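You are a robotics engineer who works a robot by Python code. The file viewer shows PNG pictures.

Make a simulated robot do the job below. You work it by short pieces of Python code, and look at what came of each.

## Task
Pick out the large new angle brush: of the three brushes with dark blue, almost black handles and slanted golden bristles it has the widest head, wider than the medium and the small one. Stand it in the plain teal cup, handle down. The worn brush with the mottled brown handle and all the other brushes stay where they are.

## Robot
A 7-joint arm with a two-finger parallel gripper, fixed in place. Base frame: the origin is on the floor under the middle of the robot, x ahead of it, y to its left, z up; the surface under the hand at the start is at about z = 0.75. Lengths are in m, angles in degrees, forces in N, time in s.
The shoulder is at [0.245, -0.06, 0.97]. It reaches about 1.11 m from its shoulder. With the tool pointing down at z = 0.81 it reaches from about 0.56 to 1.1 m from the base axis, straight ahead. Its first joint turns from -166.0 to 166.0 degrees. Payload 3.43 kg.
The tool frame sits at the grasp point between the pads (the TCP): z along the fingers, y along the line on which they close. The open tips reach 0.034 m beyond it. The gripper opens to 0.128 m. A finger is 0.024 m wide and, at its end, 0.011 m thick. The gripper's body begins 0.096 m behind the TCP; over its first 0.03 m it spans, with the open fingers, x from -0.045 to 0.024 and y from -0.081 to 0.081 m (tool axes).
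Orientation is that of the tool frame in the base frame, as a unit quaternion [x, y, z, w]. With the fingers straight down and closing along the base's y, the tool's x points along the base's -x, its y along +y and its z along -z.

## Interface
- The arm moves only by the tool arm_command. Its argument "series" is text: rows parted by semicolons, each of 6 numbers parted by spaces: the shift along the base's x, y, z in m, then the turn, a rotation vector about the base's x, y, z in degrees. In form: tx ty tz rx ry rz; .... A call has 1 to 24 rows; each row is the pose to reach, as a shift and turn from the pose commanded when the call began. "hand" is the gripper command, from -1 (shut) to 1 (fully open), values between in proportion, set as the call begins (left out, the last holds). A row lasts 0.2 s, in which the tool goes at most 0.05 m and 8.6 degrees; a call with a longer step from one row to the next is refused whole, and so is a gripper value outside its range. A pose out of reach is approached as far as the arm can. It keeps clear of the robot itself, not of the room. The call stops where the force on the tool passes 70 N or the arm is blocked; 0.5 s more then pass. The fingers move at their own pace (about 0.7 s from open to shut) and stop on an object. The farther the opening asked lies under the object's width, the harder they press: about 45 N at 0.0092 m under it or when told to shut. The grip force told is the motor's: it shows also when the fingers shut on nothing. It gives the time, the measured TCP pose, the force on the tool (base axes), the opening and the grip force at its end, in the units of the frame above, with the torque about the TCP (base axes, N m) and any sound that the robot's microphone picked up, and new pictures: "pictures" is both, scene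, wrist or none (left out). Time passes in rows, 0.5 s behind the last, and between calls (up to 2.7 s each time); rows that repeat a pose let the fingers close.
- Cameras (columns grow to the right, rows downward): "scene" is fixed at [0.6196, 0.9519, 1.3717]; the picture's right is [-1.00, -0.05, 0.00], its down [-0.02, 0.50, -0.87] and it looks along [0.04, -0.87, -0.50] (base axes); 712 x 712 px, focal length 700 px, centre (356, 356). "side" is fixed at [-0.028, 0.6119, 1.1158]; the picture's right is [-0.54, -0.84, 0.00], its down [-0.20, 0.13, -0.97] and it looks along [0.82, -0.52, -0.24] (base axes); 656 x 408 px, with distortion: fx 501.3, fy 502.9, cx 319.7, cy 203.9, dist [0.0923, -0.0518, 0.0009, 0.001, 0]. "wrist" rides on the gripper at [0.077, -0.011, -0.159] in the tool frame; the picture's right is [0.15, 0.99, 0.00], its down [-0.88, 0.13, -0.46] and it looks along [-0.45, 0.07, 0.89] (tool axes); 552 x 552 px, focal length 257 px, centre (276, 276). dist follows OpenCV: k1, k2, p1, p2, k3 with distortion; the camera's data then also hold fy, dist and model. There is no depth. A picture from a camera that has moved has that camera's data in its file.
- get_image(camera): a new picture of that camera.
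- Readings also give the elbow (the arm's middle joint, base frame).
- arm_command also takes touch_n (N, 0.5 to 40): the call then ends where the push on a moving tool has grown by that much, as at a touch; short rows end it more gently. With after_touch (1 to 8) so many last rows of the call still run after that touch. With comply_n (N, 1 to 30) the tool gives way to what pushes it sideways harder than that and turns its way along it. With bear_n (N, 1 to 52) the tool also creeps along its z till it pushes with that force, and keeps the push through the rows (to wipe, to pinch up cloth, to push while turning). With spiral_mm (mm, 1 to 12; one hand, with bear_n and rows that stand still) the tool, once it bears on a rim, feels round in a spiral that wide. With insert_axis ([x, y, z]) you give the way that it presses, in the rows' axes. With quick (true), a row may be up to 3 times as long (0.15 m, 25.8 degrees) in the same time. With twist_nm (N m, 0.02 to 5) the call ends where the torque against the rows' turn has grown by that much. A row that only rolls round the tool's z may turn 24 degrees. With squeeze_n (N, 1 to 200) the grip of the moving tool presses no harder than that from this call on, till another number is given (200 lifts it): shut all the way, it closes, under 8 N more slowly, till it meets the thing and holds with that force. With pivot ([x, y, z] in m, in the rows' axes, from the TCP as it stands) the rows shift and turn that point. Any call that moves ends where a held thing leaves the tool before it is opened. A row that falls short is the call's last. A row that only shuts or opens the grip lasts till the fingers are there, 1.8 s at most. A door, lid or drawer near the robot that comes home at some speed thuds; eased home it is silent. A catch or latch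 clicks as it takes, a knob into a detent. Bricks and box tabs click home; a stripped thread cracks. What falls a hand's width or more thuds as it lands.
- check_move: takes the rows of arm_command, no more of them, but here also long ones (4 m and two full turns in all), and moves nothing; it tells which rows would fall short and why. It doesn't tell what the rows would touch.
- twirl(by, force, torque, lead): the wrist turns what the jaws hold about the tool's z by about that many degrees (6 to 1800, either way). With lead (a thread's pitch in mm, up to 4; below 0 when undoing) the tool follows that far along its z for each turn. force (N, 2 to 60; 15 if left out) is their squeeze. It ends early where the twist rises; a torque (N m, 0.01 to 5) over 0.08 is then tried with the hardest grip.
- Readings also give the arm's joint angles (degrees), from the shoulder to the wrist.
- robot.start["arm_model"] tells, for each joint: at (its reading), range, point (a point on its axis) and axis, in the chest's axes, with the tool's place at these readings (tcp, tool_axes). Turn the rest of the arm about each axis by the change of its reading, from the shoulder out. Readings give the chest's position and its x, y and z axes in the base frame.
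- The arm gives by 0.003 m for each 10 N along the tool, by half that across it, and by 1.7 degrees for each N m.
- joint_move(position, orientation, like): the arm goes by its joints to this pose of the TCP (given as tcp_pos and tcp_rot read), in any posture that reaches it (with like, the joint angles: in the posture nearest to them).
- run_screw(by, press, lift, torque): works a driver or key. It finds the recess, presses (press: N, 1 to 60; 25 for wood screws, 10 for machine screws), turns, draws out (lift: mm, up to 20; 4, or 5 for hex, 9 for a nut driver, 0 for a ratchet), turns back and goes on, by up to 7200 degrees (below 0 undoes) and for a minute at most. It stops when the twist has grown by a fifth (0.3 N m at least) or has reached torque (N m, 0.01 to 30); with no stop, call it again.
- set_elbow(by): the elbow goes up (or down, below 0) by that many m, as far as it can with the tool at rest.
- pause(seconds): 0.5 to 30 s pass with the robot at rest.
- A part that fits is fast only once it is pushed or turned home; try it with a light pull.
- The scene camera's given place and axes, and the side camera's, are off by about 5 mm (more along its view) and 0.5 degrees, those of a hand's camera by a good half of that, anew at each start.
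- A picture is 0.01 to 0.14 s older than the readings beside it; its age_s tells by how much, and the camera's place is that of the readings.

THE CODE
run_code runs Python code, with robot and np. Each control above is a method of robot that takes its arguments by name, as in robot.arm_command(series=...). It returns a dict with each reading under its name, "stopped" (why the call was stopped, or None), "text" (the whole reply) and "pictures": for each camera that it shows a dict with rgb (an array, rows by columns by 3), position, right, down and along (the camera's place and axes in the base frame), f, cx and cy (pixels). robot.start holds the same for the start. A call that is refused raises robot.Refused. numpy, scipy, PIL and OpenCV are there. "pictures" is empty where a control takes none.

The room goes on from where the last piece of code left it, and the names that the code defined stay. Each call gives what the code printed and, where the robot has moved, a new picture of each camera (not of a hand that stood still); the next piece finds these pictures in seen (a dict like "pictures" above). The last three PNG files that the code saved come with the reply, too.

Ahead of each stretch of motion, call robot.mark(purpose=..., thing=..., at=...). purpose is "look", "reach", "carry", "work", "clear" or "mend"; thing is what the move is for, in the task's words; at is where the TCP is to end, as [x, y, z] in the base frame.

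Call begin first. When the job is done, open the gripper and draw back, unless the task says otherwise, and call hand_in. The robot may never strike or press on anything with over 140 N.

Request:
begin()

```text
The code runs in /workdir/runs/start0.
clock: 0.0
tcp_pos: [0.3814, 0.3208, 1.1328]
tcp_rot: [0.001, 1.0, 0.0, -0.001]
contact_force: [-0.4, -0.7, 0.5]
torque: [0.01, -0.05, 0.01]
finger_gap: 0.128
finger_force: 0.2
joint angles: [-79.3, -6.0, -4.9, 107.3, 5.8, 78.3, 68.9]
elbow: [0.2486, -0.0668, 1.4259]
chest position: [0.2582, -0.0004, 0.9664]
chest axes: [[0.9999, -0.0002, -0.0136], [0.0002, 1.0, 0.0], [0.0136, 0.0, 0.9999]]
at 0 s; pictures: scene, wrist, side
```

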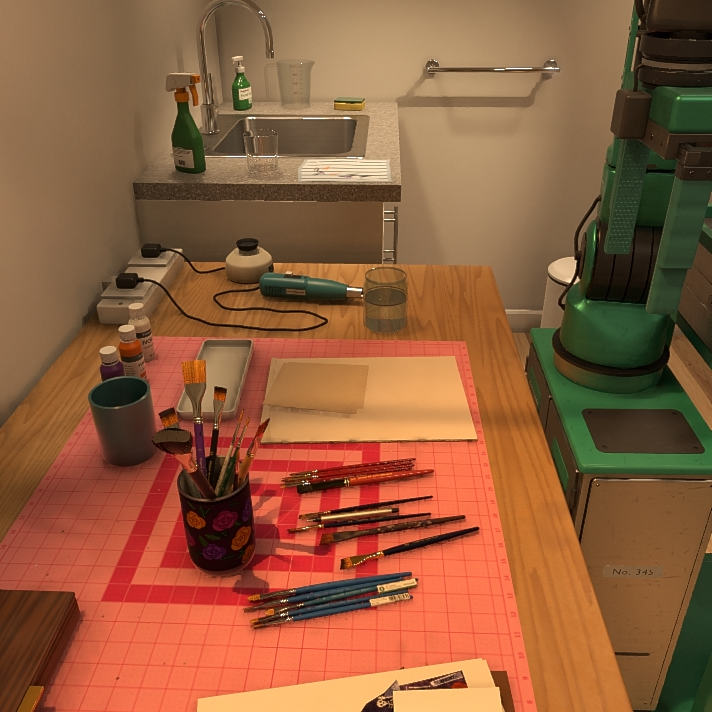

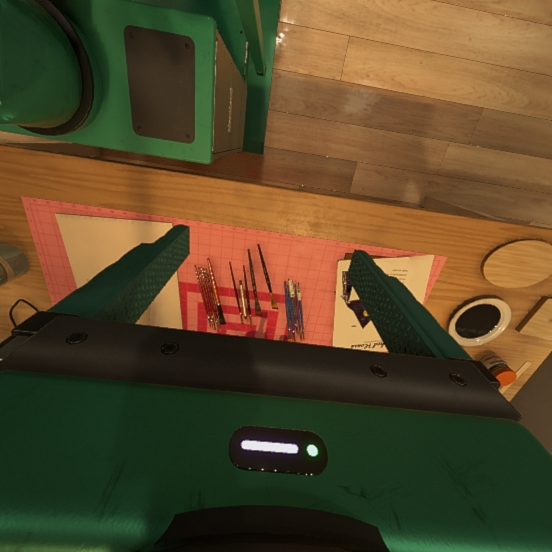

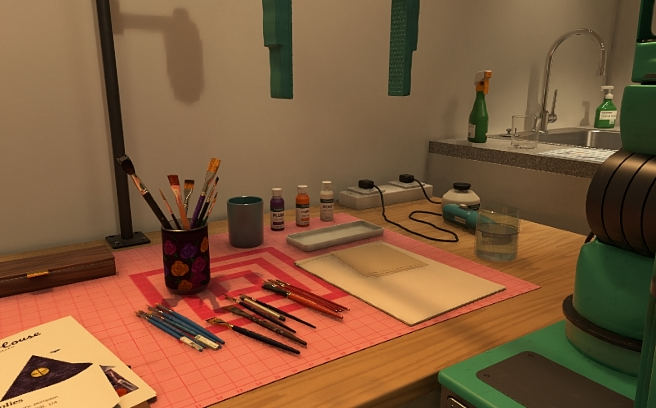

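```python
from PIL import Image
import cv2
P=robot.start['pictures']
for k,v in P.items():
    print(k,{a:(b if a!='rgb' else b.shape) for a,b in v.items()})
print(robot.start['arm_model'])
def crop(img,x0,y0,x1,y1,s,name):
    Image.fromarray(np.asarray(img).astype(np.uint8)[y0:y1,x0:x1]).resize(((x1-x0)*s,(y1-y0)*s),Image.LANCZOS).save(name)
crop(P['scene']['rgb'],270,440,500,600,5,'a.png')
crop(P['side']['rgb'],190,260,360,370,6,'b.png')
crop(P['wrist']['rgb'],180,230,320,350,8,'c.png')
```

```text
scene {'position': array([0.6196, 0.9519, 1.3717]), 'right': array([-0.999 , -0.0458,  0.    ]), 'down': array([-0.0229,  0.4992, -0.8662]), 'along': array([ 0.0397, -0.8653, -0.4998]), 'f': 700.1, 'cx': 356.0, 'cy': 356.0, 'age_s': 0.043, 'rgb': (712, 712, 3)}
wrist {'position': array([0.306 , 0.3088, 1.2909]), 'right': array([-0.1455,  0.9894,  0.0011]), 'down': array([0.8815, 0.129 , 0.4543]), 'along': array([ 0.4493,  0.0671, -0.8909]), 'f': 257.4, 'cx': 276.0, 'cy': 276.0, 'age_s': 0.031, 'rgb': (552, 552, 3)}
side {'position': array([-0.028 ,  0.6119,  1.1158]), 'right': array([-0.5404, -0.8414,  0.    ]), 'down': array([-0.2048,  0.1315, -0.9699]), 'along': array([ 0.8161, -0.5242, -0.2434]), 'f': 501.3, 'cx': 319.7, 'cy': 203.9, 'fy': 502.9, 'dist': array([ 0.0923, -0.0518,  0.0009,  0.001 ,  0.    ]), 'model': 'radial', 'age_s': 0.046, 'rgb': (408, 656, 3)}
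{'at': [-79.31, -5.99, -4.85, 107.33, 5.76, 78.33, 68.87], 'range': [[-164.0, 164.0], [-84.0, 118.0], [-147.0, 147.0], [2.0, 147.0], [-84.0, 84.0], [-115.0, 115.0], [-172.0, 172.0]], 'point': [[-0.0112, -0.06, -0.1465], [-0.0133, -0.06, 0.0035], [-0.0178, -0.074, 0.1394], [-0.0173, -0.0671, 0.4611], [0.0684, 0.2412, 0.4402], [0.0994, 0.3199, 0.4236], [0.1012, 0.32, 0.3536]], 'axis': [[0.0136, 0.0, -0.9999], [-0.9825, 0.1855, -0.0134], [-0.0329, -0.1026, 0.9942], [-0.9635, 0.2676, -0.0043], [-0.0477, -0.1875, -0.9811], [-0.9322, 0.3611, -0.0237], [0.0258, 0.0011, -0.9997]], 'slides': [False, False, False, False, False, False, False], 'tcp': [0.1058, 0.3202, 0.1727], 'tool_axes': [[-0.9997, 0.0007, -0.0258], [0.0006, 1.0, 0.0011], [0.0258, 0.0011, -0.9997]]}
at 0 s; pictures: a.png, b.png, c.png
```

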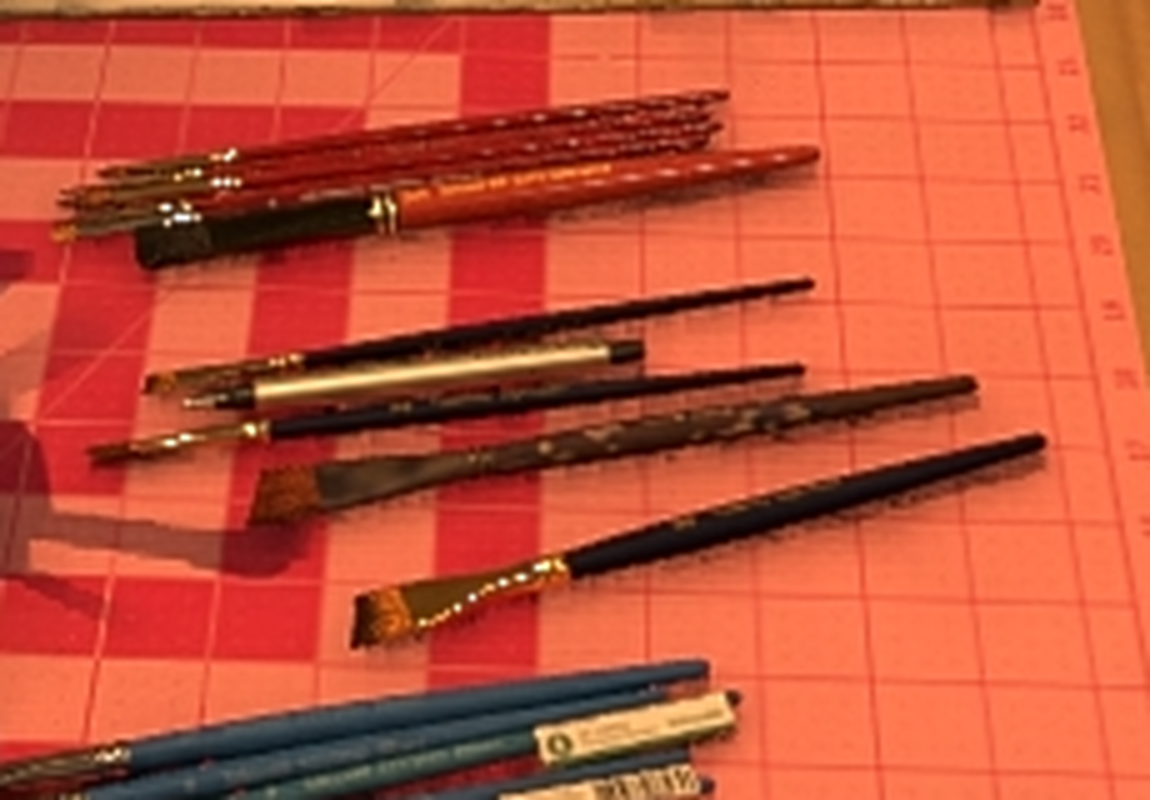

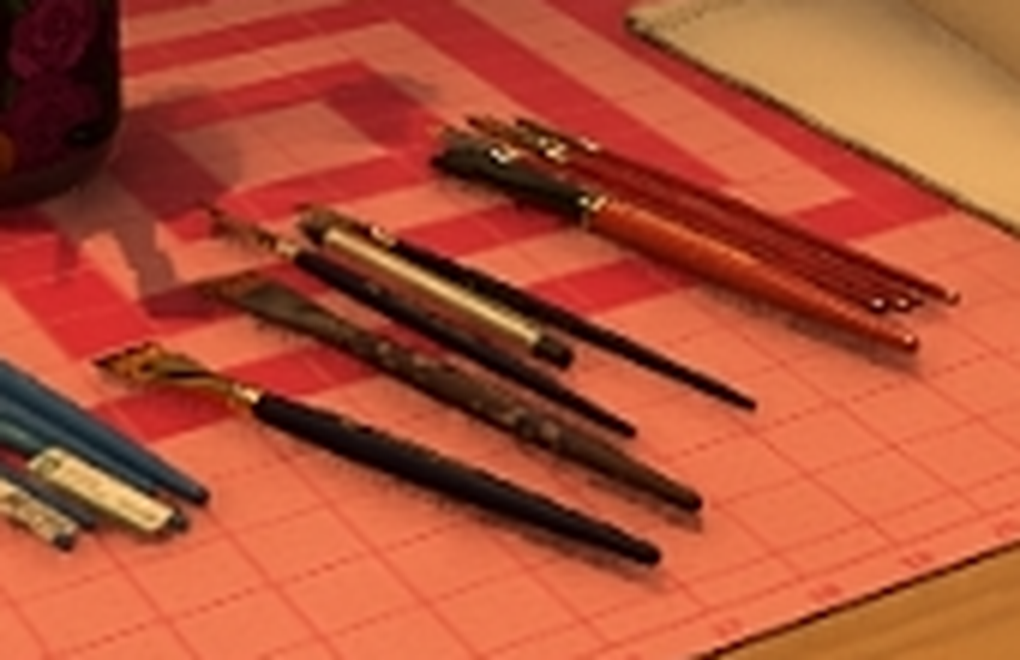

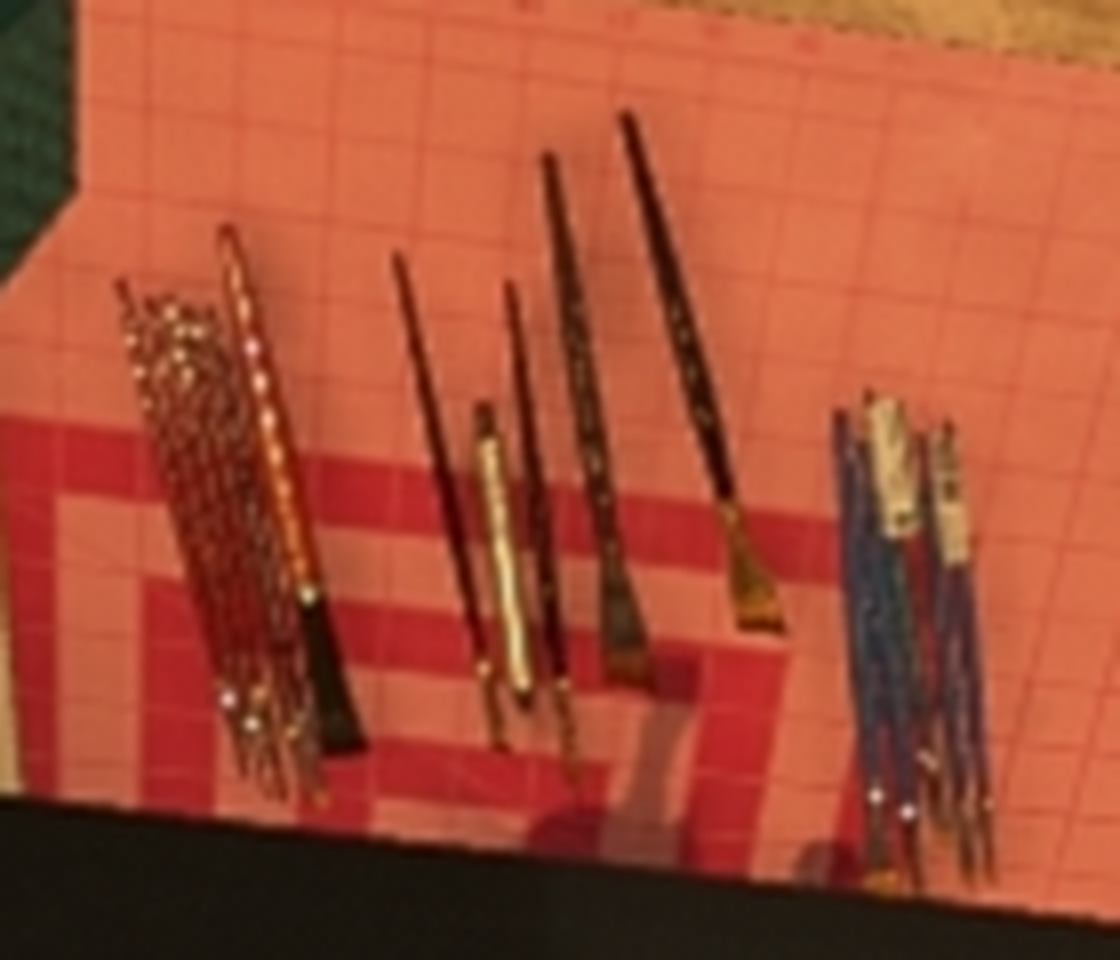

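```python
def ray(c,u,v):
    if 'dist' in c:
        K=np.array([[c['f'],0,c['cx']],[0,c['fy'],c['cy']],[0,0,1]])
        x,y=cv2.undistortPoints(np.array([[[u,v]]],float),K,np.array(c['dist']))[0,0]
    else:
        x,y=(u-c['cx'])/c['f'],(v-c['cy'])/c['f']
    d=np.array(c['right'])*x+np.array(c['down'])*y+np.array(c['along'])
    return np.array(c['position']),d/np.linalg.norm(d)
def onz(c,u,v,z):
    o,d=ray(c,u,v); return o+d*(z-o[2])/d[2]
def tri(*rs):
    A=np.zeros((3,3));b=np.zeros(3)
    for o,d in rs:
        M=np.eye(3)-np.outer(d,d);A+=M;b+=M@o
    p=np.linalg.solve(A,b)
    return p,[round(float(np.linalg.norm(np.cross(p-o,d))),4) for o,d in rs]
def proj(c,p):
    q=np.array(p)-np.array(c['position'])
    x,y,z=q@np.array(c['right']),q@np.array(c['down']),q@np.array(c['along'])
    if 'dist' in c:
        K=np.array([[c['f'],0,c['cx']],[0,c['fy'],c['cy']],[0,0,1]])
        return cv2.projectPoints(np.array([[x,y,z]]),np.zeros(3),np.zeros(3),K,np.array(c['dist']))[0][0,0]
    return np.array([c['cx']+c['f']*x/z,c['cy']+c['f']*y/z])
np.set_printoptions(precision=4,suppress=True)
S,D,W=P['scene'],P['side'],P['wrist']
def sc(x,y): return ray(S,270+x/5,440+y/5)
def sd(x,y): return ray(D,190+x/6,260+y/6)
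def wr(x,y): return ray(W,180+x/8,230+y/8)
for n,a,b,c in [('end',(1045,440),(660,555),(626,112)),('ferr',(570,567),(257,402),(727,500)),('bristle base',(410,612),(158,365),(752,595)),('worn end',(977,382),(702,503),(548,152)),('red end',(820,152),(918,345),(226,226)),('small end',(813,284),(755,405),(397,252))]:
    print(n,tri(sc(*a),sd(*b),wr(*c)),tri(sc(*a),wr(*c)),tri(sd(*b),wr(*c)))
crop(S['rgb'],70,340,290,590,4,'a.png')
crop(D['rgb'],100,140,300,310,5,'b.png')
```

```text
end (array([0.5005, 0.302 , 0.7567]), [0.0035, 0.0018, 0.0038]) (array([0.5001, 0.3007, 0.7562]), [0.0035, 0.0035]) (array([0.5053, 0.2999, 0.7531]), [0.0011, 0.0011])
ferr (array([0.6181, 0.3475, 0.7554]), [0.0045, 0.0029, 0.0054]) (array([0.6177, 0.3454, 0.7547]), [0.0047, 0.0047]) (array([0.6268, 0.3453, 0.7497]), [0.0019, 0.0019])
bristle base (array([0.6545, 0.3596, 0.752 ]), [0.0038, 0.0026, 0.0043]) (array([0.6543, 0.3577, 0.75  ]), [0.0037, 0.0037]) (array([0.6606, 0.358 , 0.7488]), [0.0021, 0.0021])
worn end (array([0.5153, 0.2819, 0.7564]), [0.0033, 0.0018, 0.0037]) (array([0.5149, 0.2807, 0.7561]), [0.0034, 0.0034]) (array([0.5203, 0.2797, 0.7526]), [0.0011, 0.0011])
red end (array([0.5502, 0.1952, 0.7579]), [0.003, 0.0024, 0.0037]) (array([0.5497, 0.1936, 0.7577]), [0.0031, 0.0031]) (array([0.5556, 0.1922, 0.7537]), [0.0015, 0.0015])
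small end (array([0.554 , 0.2424, 0.7524]), [0.003, 0.0022, 0.0036]) (array([0.5536, 0.2406, 0.7515]), [0.003, 0.003]) (array([0.5589, 0.24  , 0.7489]), [0.0016, 0.0016])
at 0 s; pictures: a.png, b.png
```

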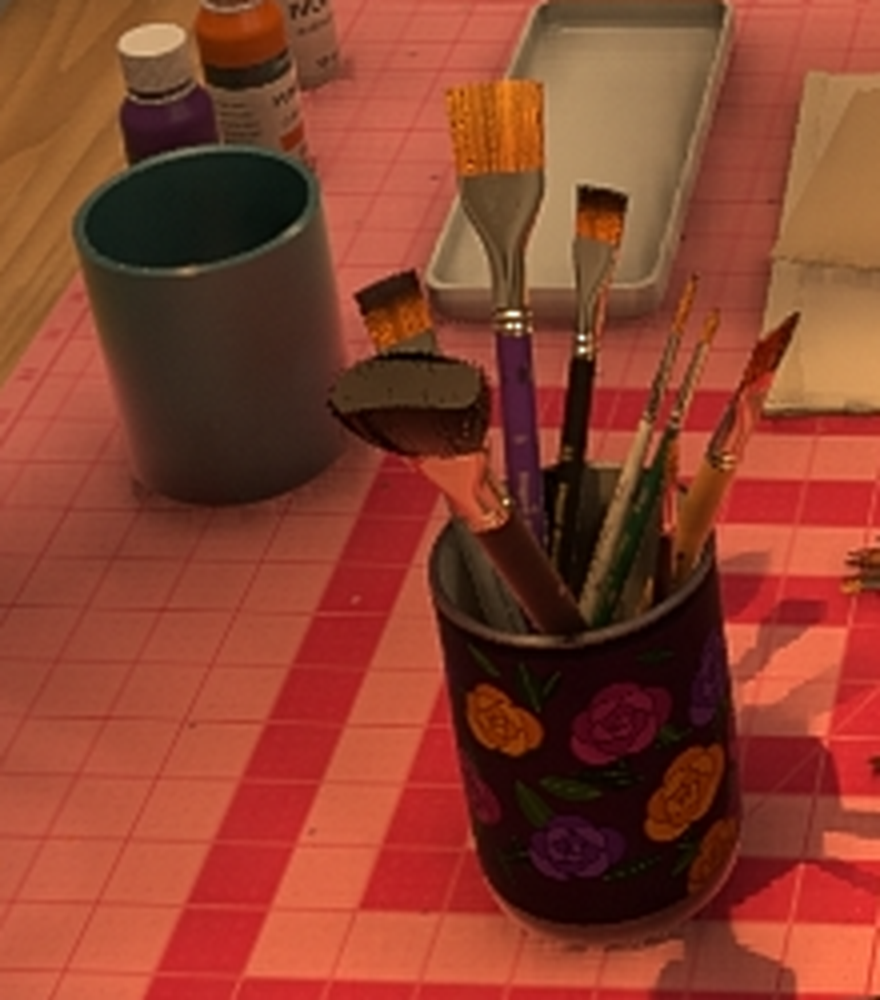

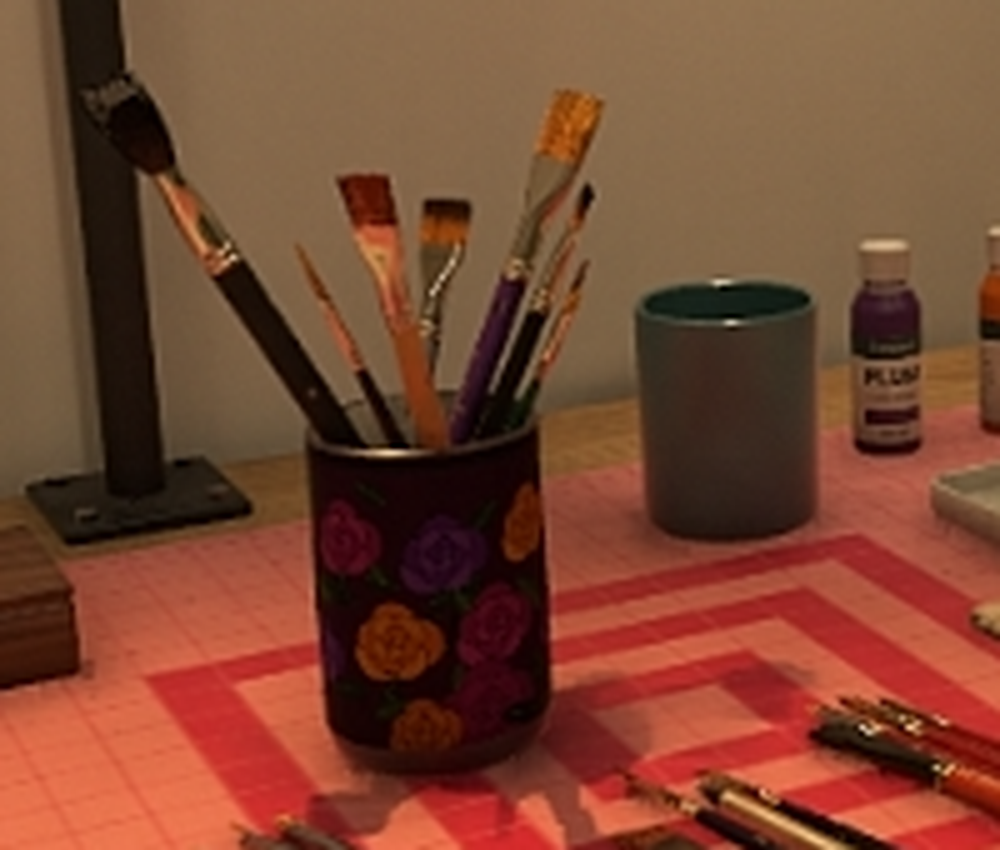

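```python
def sc2(x,y): return ray(S,70+x/4,340+y/4)
def sd2(x,y): return ray(D,100+x/5,140+y/5)
for n,a,b in [('teal rim',(196,209),(727,302)),('flower rim',(575,553),(425,425)),('purple tip',(494,85),(580,95)),('mop',(405,380),(110,92)),('red tip',(795,318),(362,178)),('plum cap',(153,40),(884,243)),('black tip',(602,188),(588,185)),('dark tip',(385,280),(447,202))]:
    print(n,tri(sc2(*a),sd2(*b)))
p,_=tri(sc2(196,209),sd2(727,302))
for uv in [(73,228),(320,190),(215,144),(185,276)]:
    print(onz(S,70+uv[0]/4,340+uv[1]/4,p[2]))
for uv in [(636,305),(818,298)]:
    print(onz(D,100+uv[0]/5,140+uv[1]/5,p[2]))
print('base front',onz(S,70+235/4,340+503/4,0.75),onz(D,100+735/5,140+538/5,0.75))
print('pole',onz(D,100+138/5,140+495/5,0.755))
Image.fromarray(D['rgb']).resize((1312,816),Image.LANCZOS).save('a.png')
```

```text
teal rim (array([0.9808, 0.1617, 0.8496]), [0.0002, 0.0002])
flower rim (array([0.8048, 0.3551, 0.8671]), [0.0006, 0.0006])
purple tip (array([0.8334, 0.2817, 0.9728]), [0.0001, 0.0001])
mop (array([0.8112, 0.4444, 0.9905]), [0.0006, 0.0006])
red tip (array([0.7315, 0.3906, 0.9712]), [0.0015, 0.0015])
plum cap (array([1.0332, 0.0546, 0.8543]), [0.0002, 0.0002])
black tip (array([0.8031, 0.292 , 0.9459]), [0.0002, 0.0002])
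dark tip (array([0.8575, 0.3246, 0.9345]), [0.0007, 0.0007])
[1.0183 0.1757 0.8496]
[0.9419 0.1483 0.8496]
[0.9883 0.12   0.8496]
[0.9706 0.2023 0.8496]
[0.9981 0.1977 0.8496]
[0.9663 0.1237 0.8496]
base front [0.9721 0.1966 0.75  ] [0.9512 0.175  0.75  ]
pole [1.1431 0.3835 0.755 ]
at 0 s; pictures: a.png
```

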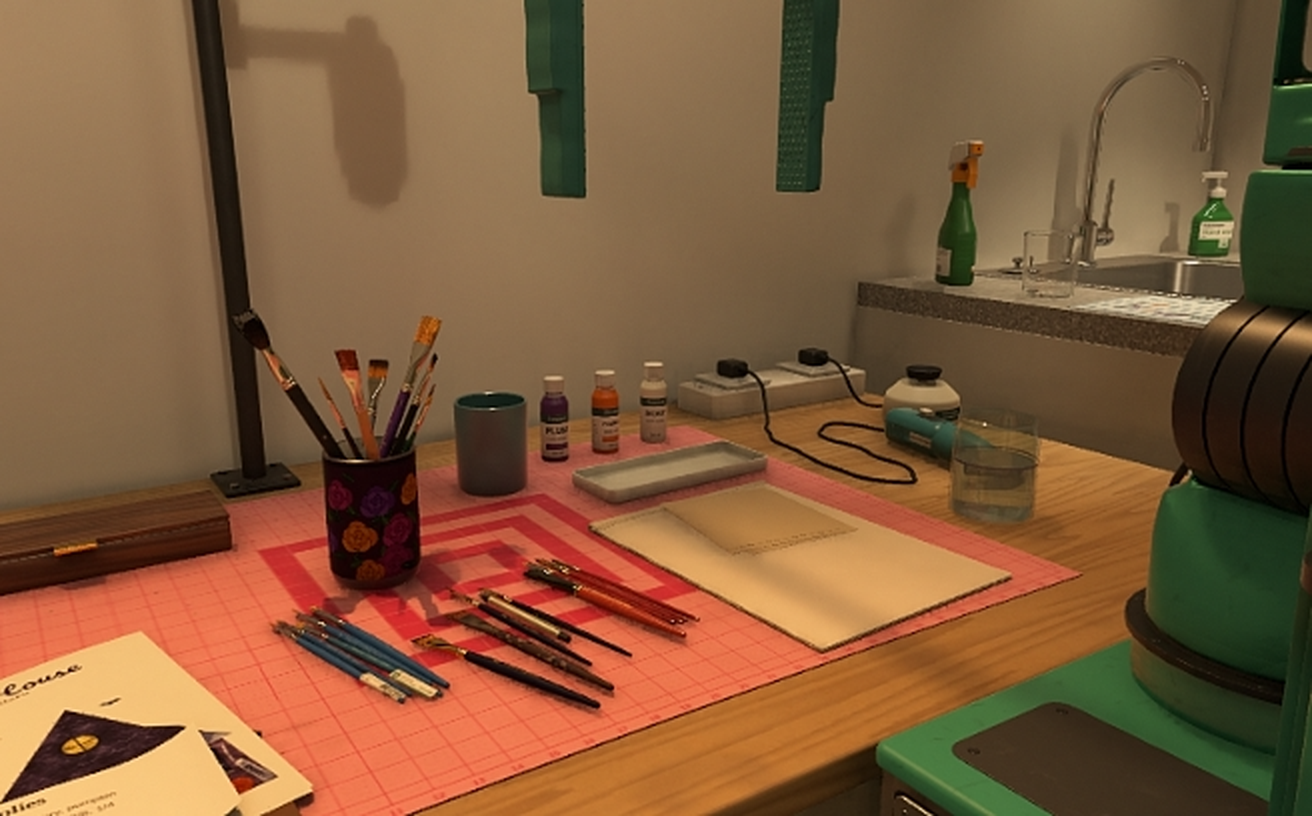

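```python
from scipy.spatial.transform import Rotation as R, Slerp
Rdown=R.from_quat([0,1,0,0])
def ori(yaw,pitch=0): return R.from_euler('z',yaw,degrees=True)*R.from_euler('y',-pitch,degrees=True)*Rdown
cmd={'p':np.array(robot.start['tcp_pos']),'r':R.from_quat(robot.start['tcp_rot'])}
def rows(poses):
    return '; '.join(' '.join('%.5f'%v for v in list(np.array(p)-cmd['p'])+list((r*cmd['r'].inv()).as_rotvec(degrees=True))) for p,r in poses)
def ease(n): 
    t=np.arange(1,n+1)/n; return 0.5-0.5*np.cos(np.pi*t)
def line(p,r,n):
    sl=Slerp([0,1],R.concatenate([cmd['r'],r]))
    return [(cmd['p']+(np.array(p)-cmd['p'])*s,sl(min(s,1))) for s in ease(n)]
def go(poses,**k):
    o=robot.arm_command(series=rows(poses),**k)
    if o['stopped']:
        cmd['p']=np.array(o['tcp_pos']);cmd['r']=R.from_quat(o['tcp_rot'])
    else:
        cmd['p']=np.array(poses[-1][0]);cmd['r']=poses[-1][1]
    print(o['text']); return o
tgt=[0.620,0.346,0.845]
ps=line(tgt,ori(21),14)
print(robot.check_move(series=rows(ps+[([0.62,0.346,0.786],ori(21)),([0.62,0.33,0.9],ori(21)),([0.75,0.1,1.0],ori(21,50)),([0.96,0.155,1.02],ori(21,72)),([0.96,0.155,0.885],ori(21,72))]))['text'])
robot.mark(purpose='reach',thing='large new angle brush',at=[0.620,0.346,0.786])
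o=go(ps,hand=-0.5)
```

```text
every row is in reach
clock: 3.8
tcp_pos: [0.6182, 0.3456, 0.8447]
tcp_rot: [-0.184, 0.983, -0.001, 0.0]
contact_force: [0.4, 0.1, -0.5]
torque: [-0.05, 0.0, -0.03]
finger_gap: 0.032
finger_force: 0.1
joint angles: [-61.8, 26.0, -18.7, 110.8, -10.2, 43.4, 30.8]
elbow: [0.3658, 0.1417, 1.3613]
joints allow a turn about the tool's z of: [150.0, -210.0]
chest position: [0.2583, -0.0004, 0.9664]
chest axes: [[0.9999, -0.0002, -0.0137], [0.0002, 1.0, -0.0001], [0.0137, 0.0001, 0.9999]]
at 4 s; pictures: scene, wrist, side
```

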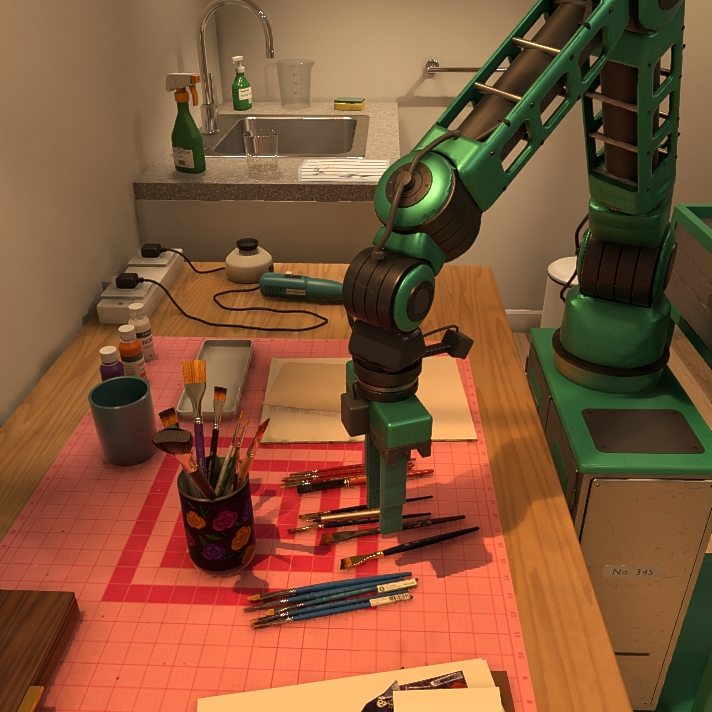

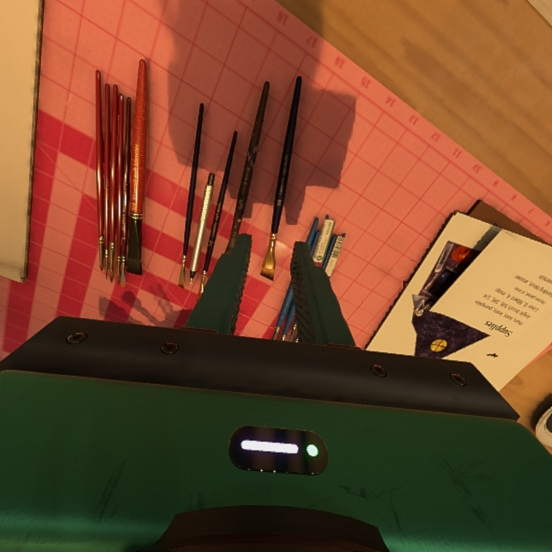

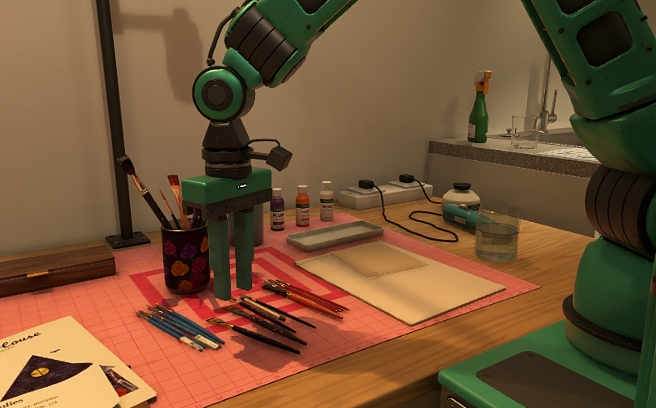

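```python
W1,S1,D1=seen['wrist'],seen['scene'],seen['side']
o1=o
crop(W1['rgb'],160,60,350,310,5,'a.png')
crop(S1['rgb'],330,470,450,580,8,'b.png')
crop(D1['rgb'],195,260,315,360,8,'c.png')
```

```text
at 4 s; pictures: a.png, b.png, c.png
```

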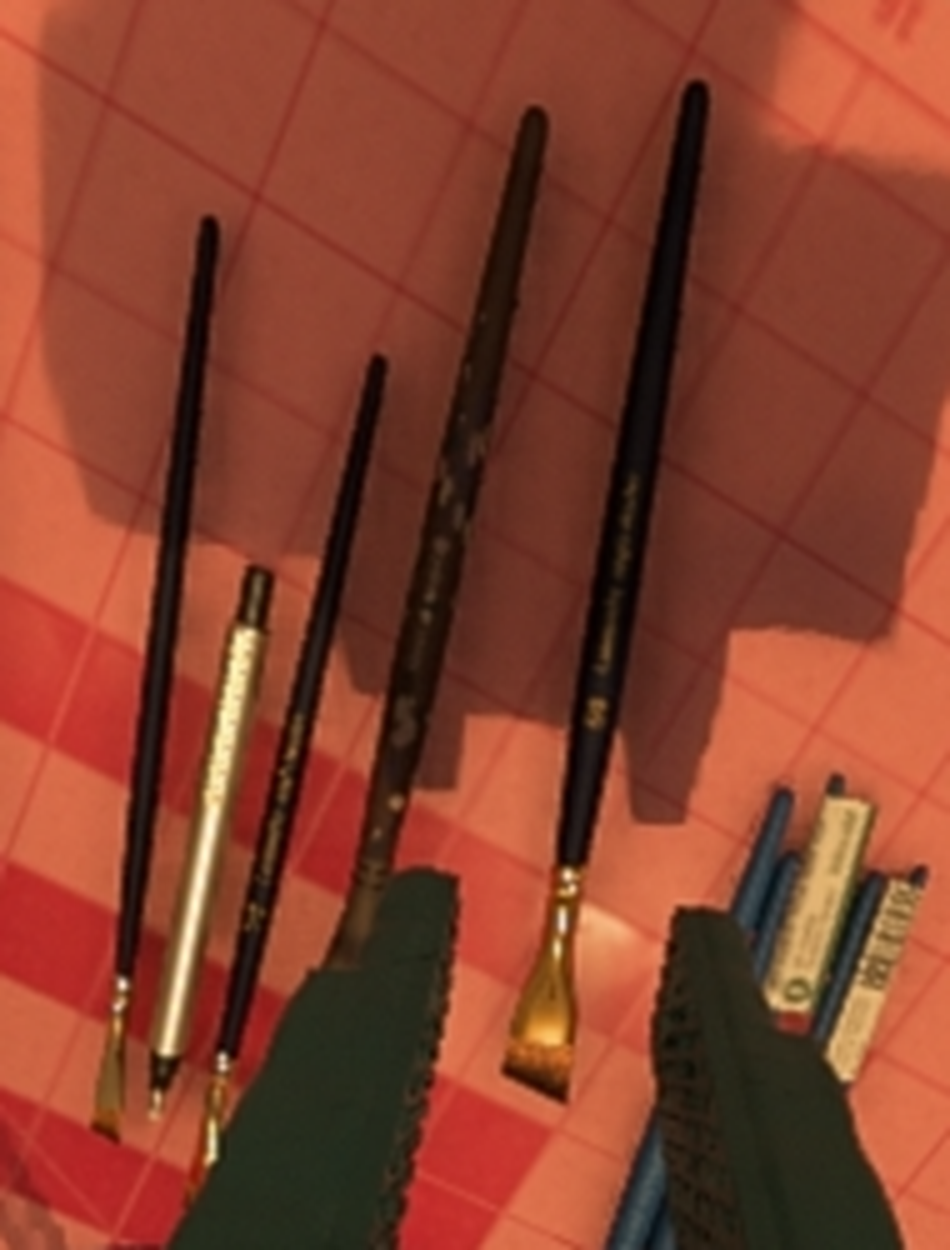

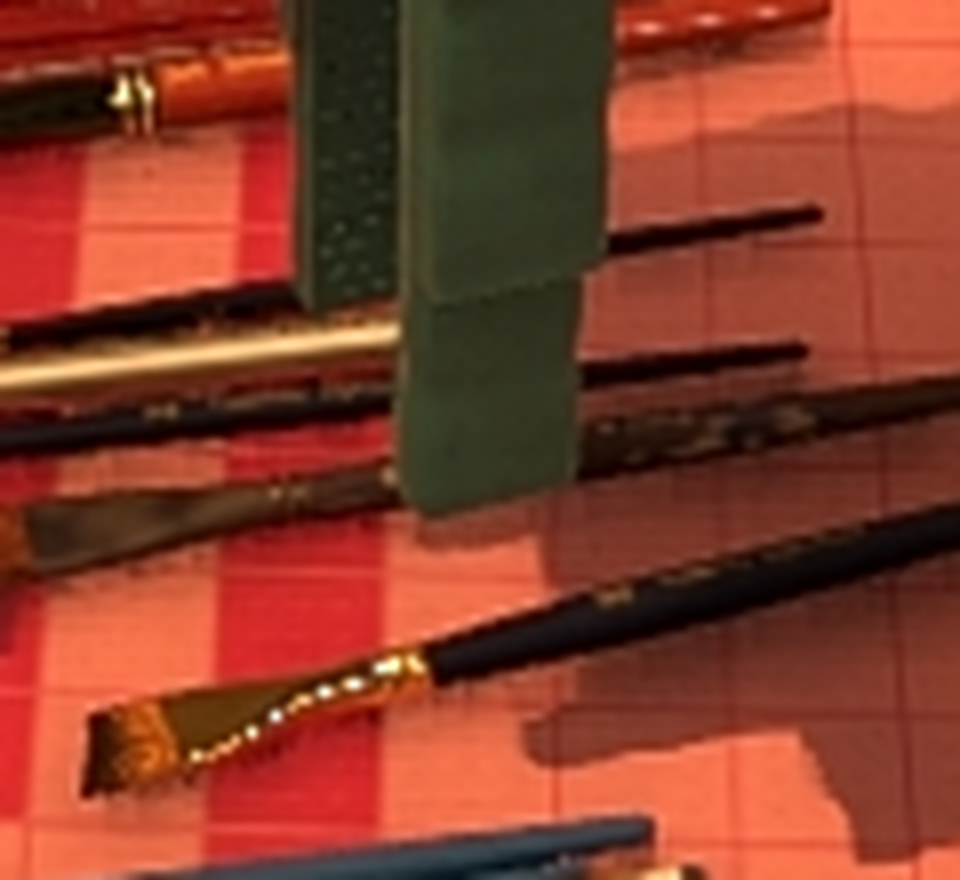

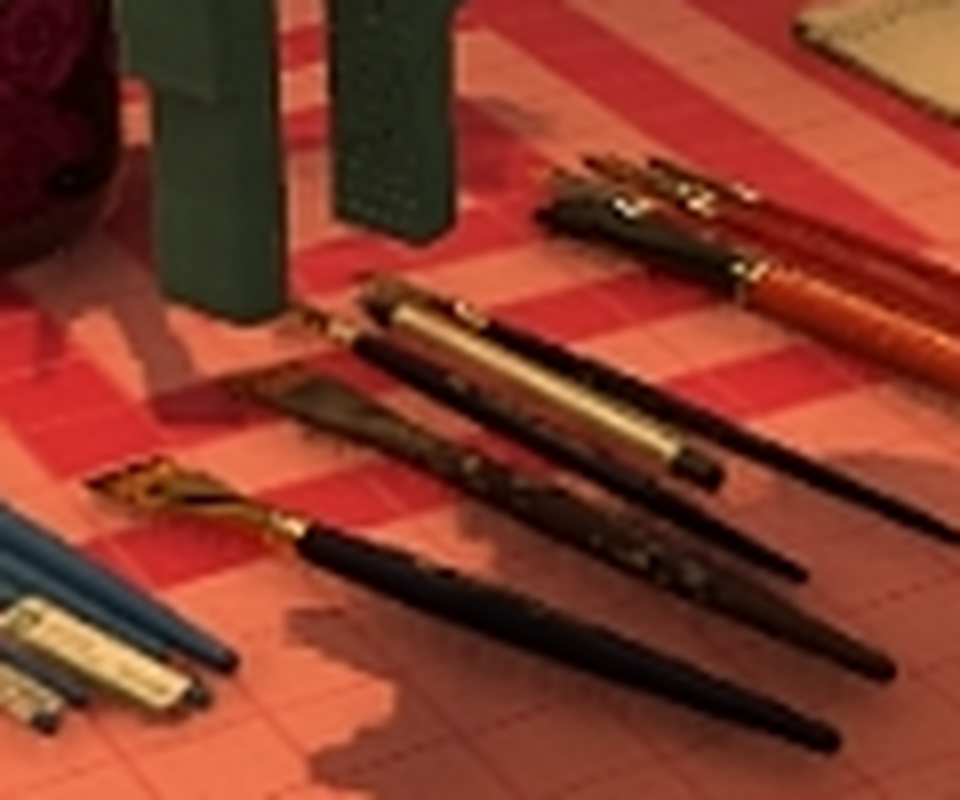

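```python
def w1(x,y): return ray(W1,160+x/5,60+y/5)
for n,a,b,c,d in [('end',(1045,440),(660,555),(626,112),(696,83)),('ferr',(570,567),(257,402),(727,500),(571,865)),('bristle base',(410,612),(158,365),(752,595),(542,1043)),('tip',(352,646),(95,362),(785,633),(567,1100)),('worn end',(977,382),(702,503),(548,152),(536,108)),('small end',(813,284),(755,405),(397,252),(210,216)),('med end',(803,370),(635,432),(508,282),(380,355))]:
    print(n,tri(sc(*a),sd(*b),w1(*d)),tri(sc(*a),sd(*b))[0],tri(wr(*c),w1(*d)),onz(W1,160+d[0]/5,60+d[1]/5,0.755))
T=np.array(o1['tcp_pos']);Rt=R.from_quat(o1['tcp_rot'])
from PIL import ImageDraw
def overlay(c,x0,y0,x1,y1,s,name,pts):
    im=Image.fromarray(np.asarray(c['rgb']).astype(np.uint8)[y0:y1,x0:x1]).resize(((x1-x0)*s,(y1-y0)*s),Image.LANCZOS)
    d=ImageDraw.Draw(im)
    for p in pts:
        u,v=(proj(c,p)-[x0,y0])*s
        d.ellipse([u-3,v-3,u+3,v+3],fill=(0,255,255))
    im.save(name)
pts=[T+Rt.apply([x,y,0.034]) for x in(-.012,.012) for y in(-.027,-.016,.016,.027)]
overlay(W1,200,200,350,310,6,'a.png',pts)
overlay(S1,330,470,450,580,8,'b.png',pts)
overlay(D1,195,260,315,360,8,'c.png',pts)
```

```text
end (array([0.5004, 0.3016, 0.7555]), [0.0033, 0.0023, 0.0032]) [0.4979 0.3057 0.7586] (array([0.5027, 0.2991, 0.758 ]), [0.0, 0.0]) [0.5021 0.299  0.755 ]
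ferr (array([0.6183, 0.3474, 0.7543]), [0.0044, 0.0029, 0.0045]) [0.6141 0.3524 0.7578] (array([0.6199, 0.3432, 0.7592]), [0.0001, 0.0001]) [0.6211 0.3439 0.755 ]
bristle base (array([0.6555, 0.3605, 0.7523]), [0.0045, 0.0013, 0.0044]) [0.6513 0.364  0.7545] (array([0.66  , 0.3577, 0.749 ]), [0.0016, 0.0016]) [0.6584 0.3579 0.755 ]
tip (array([0.6671, 0.3723, 0.7516]), [0.0029, 0.0019, 0.0031]) [0.6641 0.3754 0.7538] (array([0.666 , 0.3681, 0.7579]), [0.0006, 0.0006]) [0.6678 0.3693 0.755 ]
worn end (array([0.5153, 0.2815, 0.7553]), [0.0033, 0.0022, 0.0032]) [0.5127 0.2856 0.7582] (array([0.5176, 0.2792, 0.7576]), [0.0, 0.0]) [0.5172 0.2789 0.755 ]
small end (array([0.5541, 0.2422, 0.7521]), [0.003, 0.0023, 0.0034]) [0.5516 0.2465 0.7543] (array([0.5557, 0.2394, 0.7534]), [0.0001, 0.0001]) [0.5556 0.2399 0.755 ]
med end (array([0.5582, 0.2747, 0.7518]), [0.0031, 0.0022, 0.0032]) [0.5557 0.2788 0.7543] (array([0.5598, 0.2719, 0.7547]), [0.0003, 0.0003]) [0.5597 0.2723 0.755 ]
at 4 s; pictures: a.png, b.png, c.png
```

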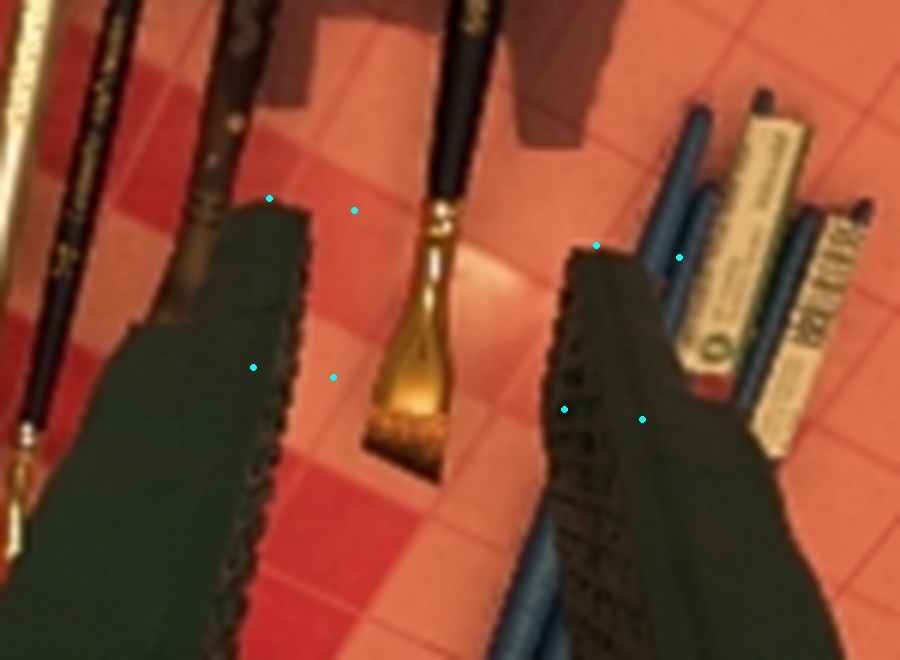

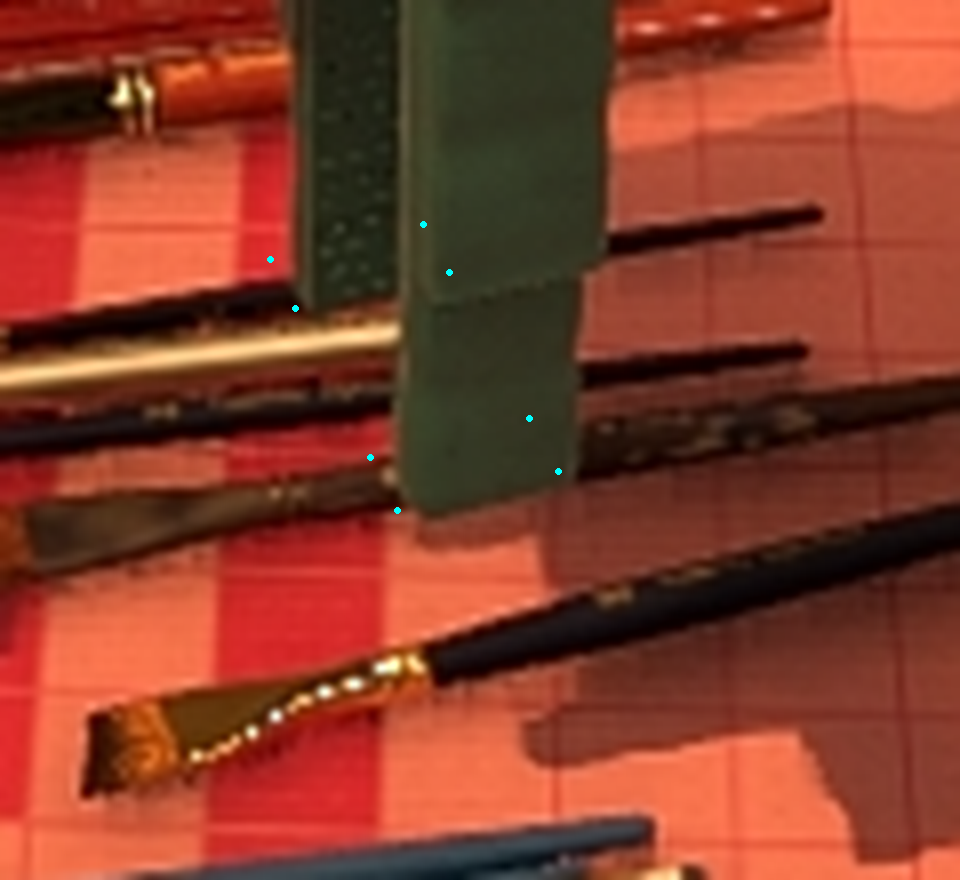

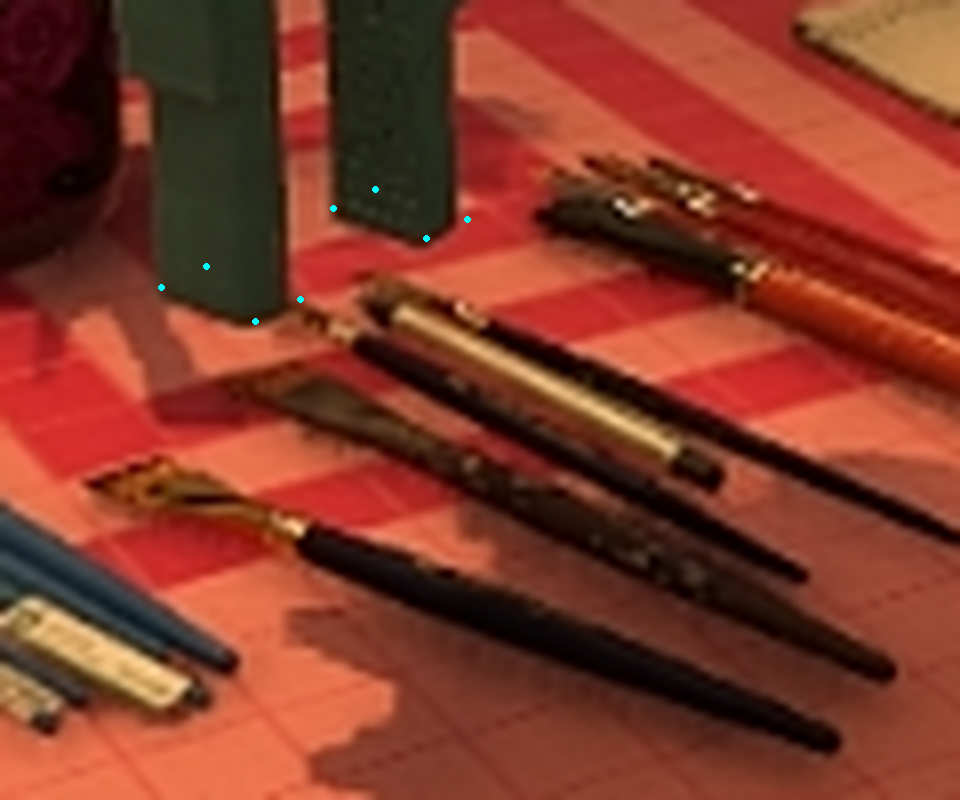

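```python
G=np.array([0.614,0.347,0.7865])
robot.mark(purpose='reach',thing='large new angle brush',at=list(G))
p0=cmd['p'].copy()
o=go([(p0+(G-p0)*s,ori(21)) for s in np.arange(1,13)/12],touch_n=3,pictures='both')
crop(o['pictures']['wrist']['rgb'],190,150,360,330,5,'a.png')
crop(o['pictures']['scene']['rgb'],330,490,450,600,8,'b.png')
crop(robot.get_image(camera='side')['pictures']['side']['rgb'],195,280,315,370,8,'c.png')
```

```text
clock: 6.6
tcp_pos: [0.6125, 0.3469, 0.7879]
tcp_rot: [-0.184, 0.983, -0.001, 0.0]
contact_force: [0.2, -0.5, -0.8]
torque: [0.05, -0.02, -0.02]
finger_gap: 0.032
finger_force: 0.0
joint angles: [-61.2, 30.8, -17.3, 113.2, -10.0, 36.2, 31.0]
elbow: [0.3851, 0.1679, 1.3407]
joints allow a turn about the tool's z of: [150.0, -210.0]
chest position: [0.2583, -0.0004, 0.9664]
chest axes: [[0.9999, -0.0002, -0.0137], [0.0002, 1.0, -0.0001], [0.0137, 0.0001, 0.9999]]
at 7 s; pictures: scene, wrist, side, a.png, b.png, c.png
```

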